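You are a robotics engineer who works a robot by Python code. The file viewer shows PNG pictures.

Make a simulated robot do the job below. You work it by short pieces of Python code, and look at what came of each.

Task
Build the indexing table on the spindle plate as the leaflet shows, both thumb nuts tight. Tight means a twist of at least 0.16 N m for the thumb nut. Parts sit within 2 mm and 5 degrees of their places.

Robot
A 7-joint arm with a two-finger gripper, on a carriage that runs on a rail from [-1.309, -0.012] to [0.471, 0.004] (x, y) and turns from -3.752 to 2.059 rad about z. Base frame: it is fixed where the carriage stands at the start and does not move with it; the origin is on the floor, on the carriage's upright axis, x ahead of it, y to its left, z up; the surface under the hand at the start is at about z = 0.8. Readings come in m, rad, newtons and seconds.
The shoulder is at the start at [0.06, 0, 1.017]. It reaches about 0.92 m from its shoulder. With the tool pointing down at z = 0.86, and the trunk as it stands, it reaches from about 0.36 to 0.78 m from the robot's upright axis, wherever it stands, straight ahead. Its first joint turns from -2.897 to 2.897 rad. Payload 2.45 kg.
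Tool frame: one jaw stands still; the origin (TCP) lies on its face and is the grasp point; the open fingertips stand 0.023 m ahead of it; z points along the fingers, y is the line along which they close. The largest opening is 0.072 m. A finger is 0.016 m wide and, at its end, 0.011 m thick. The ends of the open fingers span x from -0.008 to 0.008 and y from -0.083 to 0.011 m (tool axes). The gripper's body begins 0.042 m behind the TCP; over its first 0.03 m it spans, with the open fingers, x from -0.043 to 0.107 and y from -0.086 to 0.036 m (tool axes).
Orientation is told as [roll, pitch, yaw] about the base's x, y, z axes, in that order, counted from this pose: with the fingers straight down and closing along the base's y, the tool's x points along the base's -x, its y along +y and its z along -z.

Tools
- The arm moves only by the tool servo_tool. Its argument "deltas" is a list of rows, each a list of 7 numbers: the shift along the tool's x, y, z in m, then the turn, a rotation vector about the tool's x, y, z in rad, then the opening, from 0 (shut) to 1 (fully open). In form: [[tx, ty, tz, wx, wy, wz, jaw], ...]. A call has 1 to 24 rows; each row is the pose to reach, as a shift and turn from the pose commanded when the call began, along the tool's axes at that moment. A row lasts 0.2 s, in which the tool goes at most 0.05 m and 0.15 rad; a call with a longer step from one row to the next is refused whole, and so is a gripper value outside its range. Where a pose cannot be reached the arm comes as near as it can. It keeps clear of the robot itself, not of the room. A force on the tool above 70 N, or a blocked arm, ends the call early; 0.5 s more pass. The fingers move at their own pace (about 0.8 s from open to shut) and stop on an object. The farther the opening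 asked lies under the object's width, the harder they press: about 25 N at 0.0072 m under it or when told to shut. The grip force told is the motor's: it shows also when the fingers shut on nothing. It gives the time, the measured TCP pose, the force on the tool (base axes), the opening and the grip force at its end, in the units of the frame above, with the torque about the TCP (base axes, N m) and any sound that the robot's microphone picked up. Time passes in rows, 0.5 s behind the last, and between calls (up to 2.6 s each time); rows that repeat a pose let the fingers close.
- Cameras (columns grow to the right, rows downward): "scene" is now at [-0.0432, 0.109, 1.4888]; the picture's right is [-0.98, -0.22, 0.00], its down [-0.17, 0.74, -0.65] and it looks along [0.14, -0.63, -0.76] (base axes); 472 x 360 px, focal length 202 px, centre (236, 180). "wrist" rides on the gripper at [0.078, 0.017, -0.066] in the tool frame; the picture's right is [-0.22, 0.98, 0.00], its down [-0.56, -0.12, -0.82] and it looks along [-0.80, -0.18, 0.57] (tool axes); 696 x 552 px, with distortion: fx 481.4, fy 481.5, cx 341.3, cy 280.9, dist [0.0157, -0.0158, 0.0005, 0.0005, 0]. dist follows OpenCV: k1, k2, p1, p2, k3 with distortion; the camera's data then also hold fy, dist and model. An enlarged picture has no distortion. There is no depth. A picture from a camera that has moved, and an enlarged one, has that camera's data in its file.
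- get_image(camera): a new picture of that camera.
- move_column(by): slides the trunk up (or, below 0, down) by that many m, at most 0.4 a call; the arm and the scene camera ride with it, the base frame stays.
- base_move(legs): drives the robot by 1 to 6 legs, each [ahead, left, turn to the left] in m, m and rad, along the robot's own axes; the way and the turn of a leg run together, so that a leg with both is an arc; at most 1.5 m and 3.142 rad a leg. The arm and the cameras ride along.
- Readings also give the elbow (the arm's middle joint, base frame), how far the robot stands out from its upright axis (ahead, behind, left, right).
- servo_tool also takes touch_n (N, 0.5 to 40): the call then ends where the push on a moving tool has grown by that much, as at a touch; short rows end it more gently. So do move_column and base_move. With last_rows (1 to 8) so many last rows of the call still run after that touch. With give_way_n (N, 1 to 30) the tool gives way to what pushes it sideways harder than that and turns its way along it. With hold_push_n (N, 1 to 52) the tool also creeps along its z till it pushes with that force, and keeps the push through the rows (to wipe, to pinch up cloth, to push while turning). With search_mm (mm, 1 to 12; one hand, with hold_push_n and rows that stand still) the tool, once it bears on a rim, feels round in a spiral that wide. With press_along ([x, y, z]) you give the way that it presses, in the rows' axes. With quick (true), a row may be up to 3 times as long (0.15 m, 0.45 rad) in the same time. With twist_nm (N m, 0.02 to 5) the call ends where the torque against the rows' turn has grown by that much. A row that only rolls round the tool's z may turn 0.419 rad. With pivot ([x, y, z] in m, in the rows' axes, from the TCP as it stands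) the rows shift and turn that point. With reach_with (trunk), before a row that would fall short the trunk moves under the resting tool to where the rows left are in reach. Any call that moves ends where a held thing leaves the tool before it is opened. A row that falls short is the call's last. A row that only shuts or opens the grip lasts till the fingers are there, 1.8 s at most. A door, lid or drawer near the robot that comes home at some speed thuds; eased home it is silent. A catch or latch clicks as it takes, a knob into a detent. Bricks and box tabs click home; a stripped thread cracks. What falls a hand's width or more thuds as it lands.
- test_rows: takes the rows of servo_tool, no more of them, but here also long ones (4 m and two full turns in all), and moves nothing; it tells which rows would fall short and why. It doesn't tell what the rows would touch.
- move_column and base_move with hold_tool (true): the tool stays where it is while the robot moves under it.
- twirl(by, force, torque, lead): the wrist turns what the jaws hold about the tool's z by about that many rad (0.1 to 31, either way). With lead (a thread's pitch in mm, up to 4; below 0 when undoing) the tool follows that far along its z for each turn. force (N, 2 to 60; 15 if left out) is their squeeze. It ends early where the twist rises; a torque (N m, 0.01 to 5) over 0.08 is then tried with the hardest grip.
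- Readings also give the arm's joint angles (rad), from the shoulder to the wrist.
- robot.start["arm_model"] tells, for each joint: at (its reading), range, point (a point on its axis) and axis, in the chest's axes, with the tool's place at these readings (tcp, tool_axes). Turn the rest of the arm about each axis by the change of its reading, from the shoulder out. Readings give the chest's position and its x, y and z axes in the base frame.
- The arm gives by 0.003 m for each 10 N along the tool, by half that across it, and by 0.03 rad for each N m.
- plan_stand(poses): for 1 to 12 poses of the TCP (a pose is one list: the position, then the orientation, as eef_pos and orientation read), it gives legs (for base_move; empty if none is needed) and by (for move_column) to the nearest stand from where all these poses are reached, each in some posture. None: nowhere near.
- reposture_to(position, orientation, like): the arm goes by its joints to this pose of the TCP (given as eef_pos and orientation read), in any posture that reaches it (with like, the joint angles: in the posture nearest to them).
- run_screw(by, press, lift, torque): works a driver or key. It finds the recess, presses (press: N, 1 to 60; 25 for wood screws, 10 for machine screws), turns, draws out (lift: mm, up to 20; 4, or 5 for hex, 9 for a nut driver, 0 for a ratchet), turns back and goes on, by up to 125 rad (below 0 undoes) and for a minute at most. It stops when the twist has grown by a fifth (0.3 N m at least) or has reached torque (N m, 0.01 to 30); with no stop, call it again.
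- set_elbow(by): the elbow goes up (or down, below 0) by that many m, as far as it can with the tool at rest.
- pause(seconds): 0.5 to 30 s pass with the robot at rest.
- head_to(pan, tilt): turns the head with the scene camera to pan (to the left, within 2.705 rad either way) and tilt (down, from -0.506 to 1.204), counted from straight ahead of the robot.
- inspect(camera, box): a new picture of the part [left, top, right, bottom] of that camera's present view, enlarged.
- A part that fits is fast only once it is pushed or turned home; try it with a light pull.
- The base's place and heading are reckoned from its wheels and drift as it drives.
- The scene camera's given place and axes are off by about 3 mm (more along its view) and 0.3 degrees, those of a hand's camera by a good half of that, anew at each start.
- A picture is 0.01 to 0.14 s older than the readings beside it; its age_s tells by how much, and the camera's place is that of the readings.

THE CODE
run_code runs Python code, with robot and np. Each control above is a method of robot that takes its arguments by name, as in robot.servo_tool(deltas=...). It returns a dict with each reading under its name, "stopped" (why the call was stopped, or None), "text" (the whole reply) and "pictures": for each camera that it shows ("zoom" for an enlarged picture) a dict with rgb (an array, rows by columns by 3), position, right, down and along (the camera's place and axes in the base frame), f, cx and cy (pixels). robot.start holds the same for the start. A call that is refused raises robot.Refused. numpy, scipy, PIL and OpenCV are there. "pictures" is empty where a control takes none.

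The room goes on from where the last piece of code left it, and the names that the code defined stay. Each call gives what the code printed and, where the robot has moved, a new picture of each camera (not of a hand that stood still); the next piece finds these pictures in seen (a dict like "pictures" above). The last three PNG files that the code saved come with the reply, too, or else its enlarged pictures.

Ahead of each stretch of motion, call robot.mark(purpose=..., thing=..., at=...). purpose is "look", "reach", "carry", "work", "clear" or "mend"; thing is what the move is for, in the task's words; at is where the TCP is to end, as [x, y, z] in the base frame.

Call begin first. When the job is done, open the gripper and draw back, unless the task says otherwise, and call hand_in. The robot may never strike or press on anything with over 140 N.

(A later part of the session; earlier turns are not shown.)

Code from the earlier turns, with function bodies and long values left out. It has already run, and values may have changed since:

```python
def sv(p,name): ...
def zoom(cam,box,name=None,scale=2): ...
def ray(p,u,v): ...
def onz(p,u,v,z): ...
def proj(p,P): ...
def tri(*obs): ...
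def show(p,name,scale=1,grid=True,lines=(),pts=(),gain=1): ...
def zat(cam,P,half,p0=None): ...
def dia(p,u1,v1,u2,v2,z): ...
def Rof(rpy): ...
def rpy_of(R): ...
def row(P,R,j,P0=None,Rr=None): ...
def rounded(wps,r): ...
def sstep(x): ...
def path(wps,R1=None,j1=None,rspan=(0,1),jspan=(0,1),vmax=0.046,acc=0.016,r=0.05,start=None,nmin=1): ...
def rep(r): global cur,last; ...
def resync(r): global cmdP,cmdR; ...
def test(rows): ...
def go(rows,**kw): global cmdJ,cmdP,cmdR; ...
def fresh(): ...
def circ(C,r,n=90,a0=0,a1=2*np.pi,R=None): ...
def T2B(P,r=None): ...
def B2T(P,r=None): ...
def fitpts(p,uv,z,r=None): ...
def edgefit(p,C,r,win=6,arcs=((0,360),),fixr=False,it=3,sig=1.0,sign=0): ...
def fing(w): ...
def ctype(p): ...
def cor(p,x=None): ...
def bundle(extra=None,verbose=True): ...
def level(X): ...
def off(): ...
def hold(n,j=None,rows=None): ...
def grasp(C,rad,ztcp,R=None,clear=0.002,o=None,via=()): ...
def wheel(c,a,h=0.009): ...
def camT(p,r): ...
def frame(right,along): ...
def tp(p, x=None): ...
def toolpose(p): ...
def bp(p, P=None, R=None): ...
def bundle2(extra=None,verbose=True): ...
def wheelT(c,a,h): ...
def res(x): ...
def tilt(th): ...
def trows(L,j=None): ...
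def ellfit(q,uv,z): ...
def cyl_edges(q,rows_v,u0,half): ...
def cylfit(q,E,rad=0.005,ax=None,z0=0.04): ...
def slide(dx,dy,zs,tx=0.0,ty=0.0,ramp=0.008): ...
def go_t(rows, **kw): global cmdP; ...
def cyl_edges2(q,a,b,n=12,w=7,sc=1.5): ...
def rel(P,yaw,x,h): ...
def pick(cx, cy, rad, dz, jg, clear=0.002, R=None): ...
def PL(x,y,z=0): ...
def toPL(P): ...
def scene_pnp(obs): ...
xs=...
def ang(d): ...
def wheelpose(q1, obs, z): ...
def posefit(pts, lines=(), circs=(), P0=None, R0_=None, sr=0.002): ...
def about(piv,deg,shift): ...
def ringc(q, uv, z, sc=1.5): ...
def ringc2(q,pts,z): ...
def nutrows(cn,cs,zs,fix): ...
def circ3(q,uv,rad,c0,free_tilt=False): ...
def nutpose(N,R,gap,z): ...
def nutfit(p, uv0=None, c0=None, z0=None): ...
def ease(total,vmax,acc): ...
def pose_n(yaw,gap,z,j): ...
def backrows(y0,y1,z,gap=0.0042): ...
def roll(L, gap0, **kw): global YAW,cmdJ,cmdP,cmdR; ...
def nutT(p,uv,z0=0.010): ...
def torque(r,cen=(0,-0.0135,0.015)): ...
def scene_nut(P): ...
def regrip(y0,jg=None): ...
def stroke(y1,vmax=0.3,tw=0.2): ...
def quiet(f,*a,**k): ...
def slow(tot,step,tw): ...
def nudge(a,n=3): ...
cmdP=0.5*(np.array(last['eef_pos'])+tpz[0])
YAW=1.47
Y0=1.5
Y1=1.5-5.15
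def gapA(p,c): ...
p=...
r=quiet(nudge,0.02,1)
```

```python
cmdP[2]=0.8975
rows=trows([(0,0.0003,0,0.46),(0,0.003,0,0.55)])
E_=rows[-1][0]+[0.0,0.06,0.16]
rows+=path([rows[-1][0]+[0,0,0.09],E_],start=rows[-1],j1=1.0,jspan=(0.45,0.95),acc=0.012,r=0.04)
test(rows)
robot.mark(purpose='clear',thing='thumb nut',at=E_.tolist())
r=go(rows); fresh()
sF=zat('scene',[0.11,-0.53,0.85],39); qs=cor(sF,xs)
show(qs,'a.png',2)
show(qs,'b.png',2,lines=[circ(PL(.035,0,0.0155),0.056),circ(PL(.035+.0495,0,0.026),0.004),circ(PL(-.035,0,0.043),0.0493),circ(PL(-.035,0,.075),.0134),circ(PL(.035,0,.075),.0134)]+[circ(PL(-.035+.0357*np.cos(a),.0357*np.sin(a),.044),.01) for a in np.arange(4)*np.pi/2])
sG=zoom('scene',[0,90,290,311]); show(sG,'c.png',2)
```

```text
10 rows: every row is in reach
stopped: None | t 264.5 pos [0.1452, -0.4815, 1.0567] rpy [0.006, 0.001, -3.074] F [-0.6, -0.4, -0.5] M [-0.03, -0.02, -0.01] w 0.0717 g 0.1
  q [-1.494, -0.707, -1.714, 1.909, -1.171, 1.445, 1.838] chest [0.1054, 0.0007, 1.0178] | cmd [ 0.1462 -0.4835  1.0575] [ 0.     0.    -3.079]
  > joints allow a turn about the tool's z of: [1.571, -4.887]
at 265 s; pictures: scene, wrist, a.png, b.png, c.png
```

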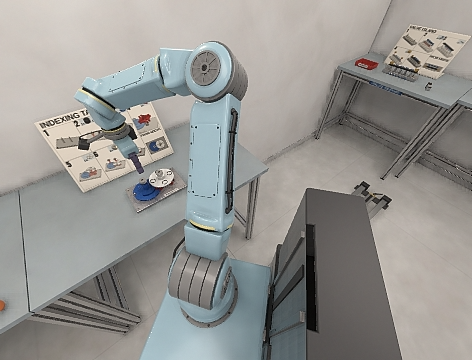

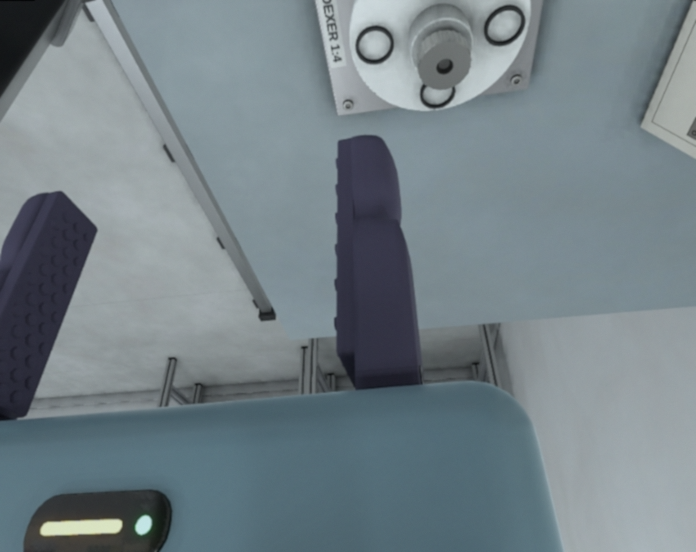

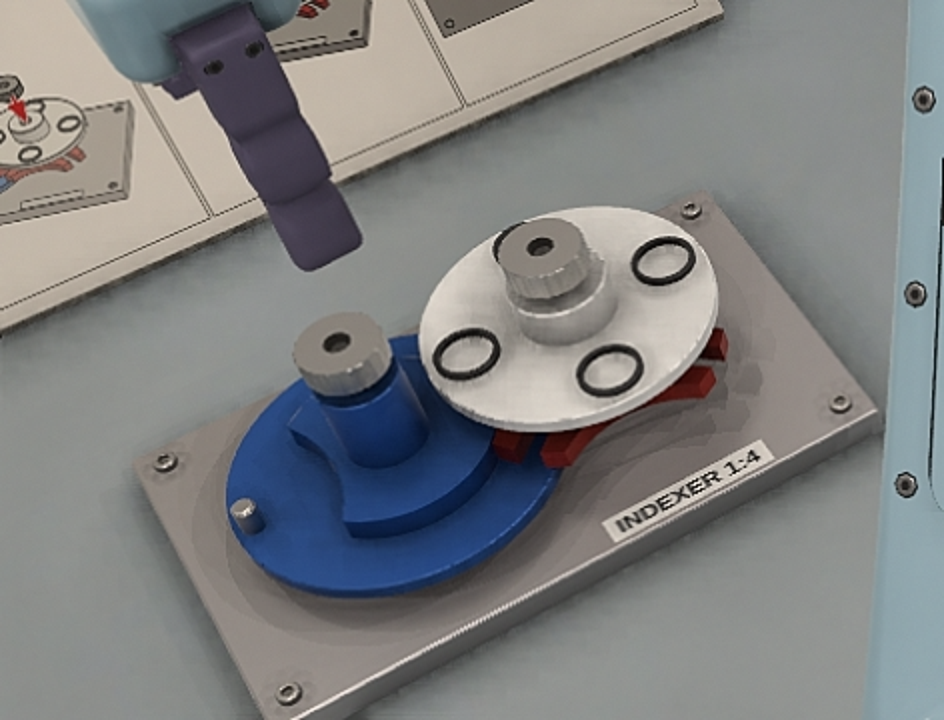

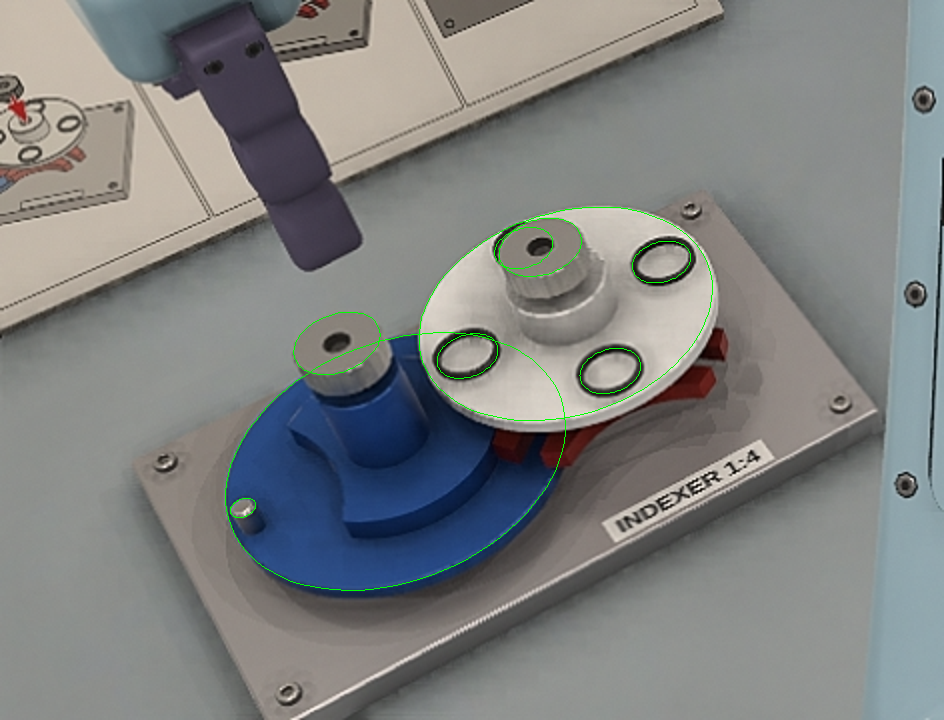

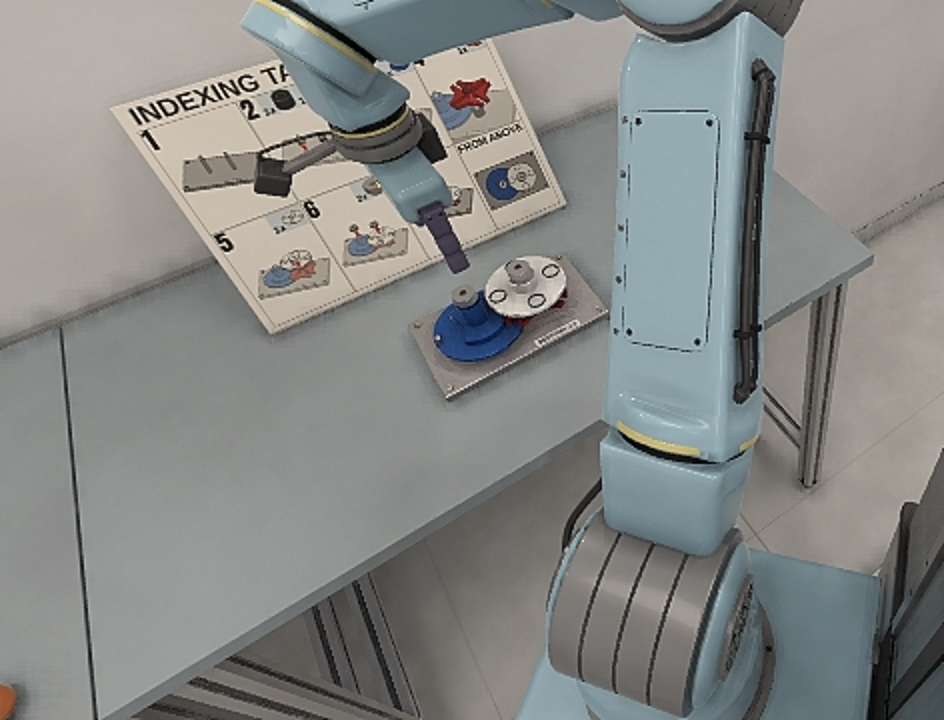

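Request:
hand_in()

```text
Handed in.
```

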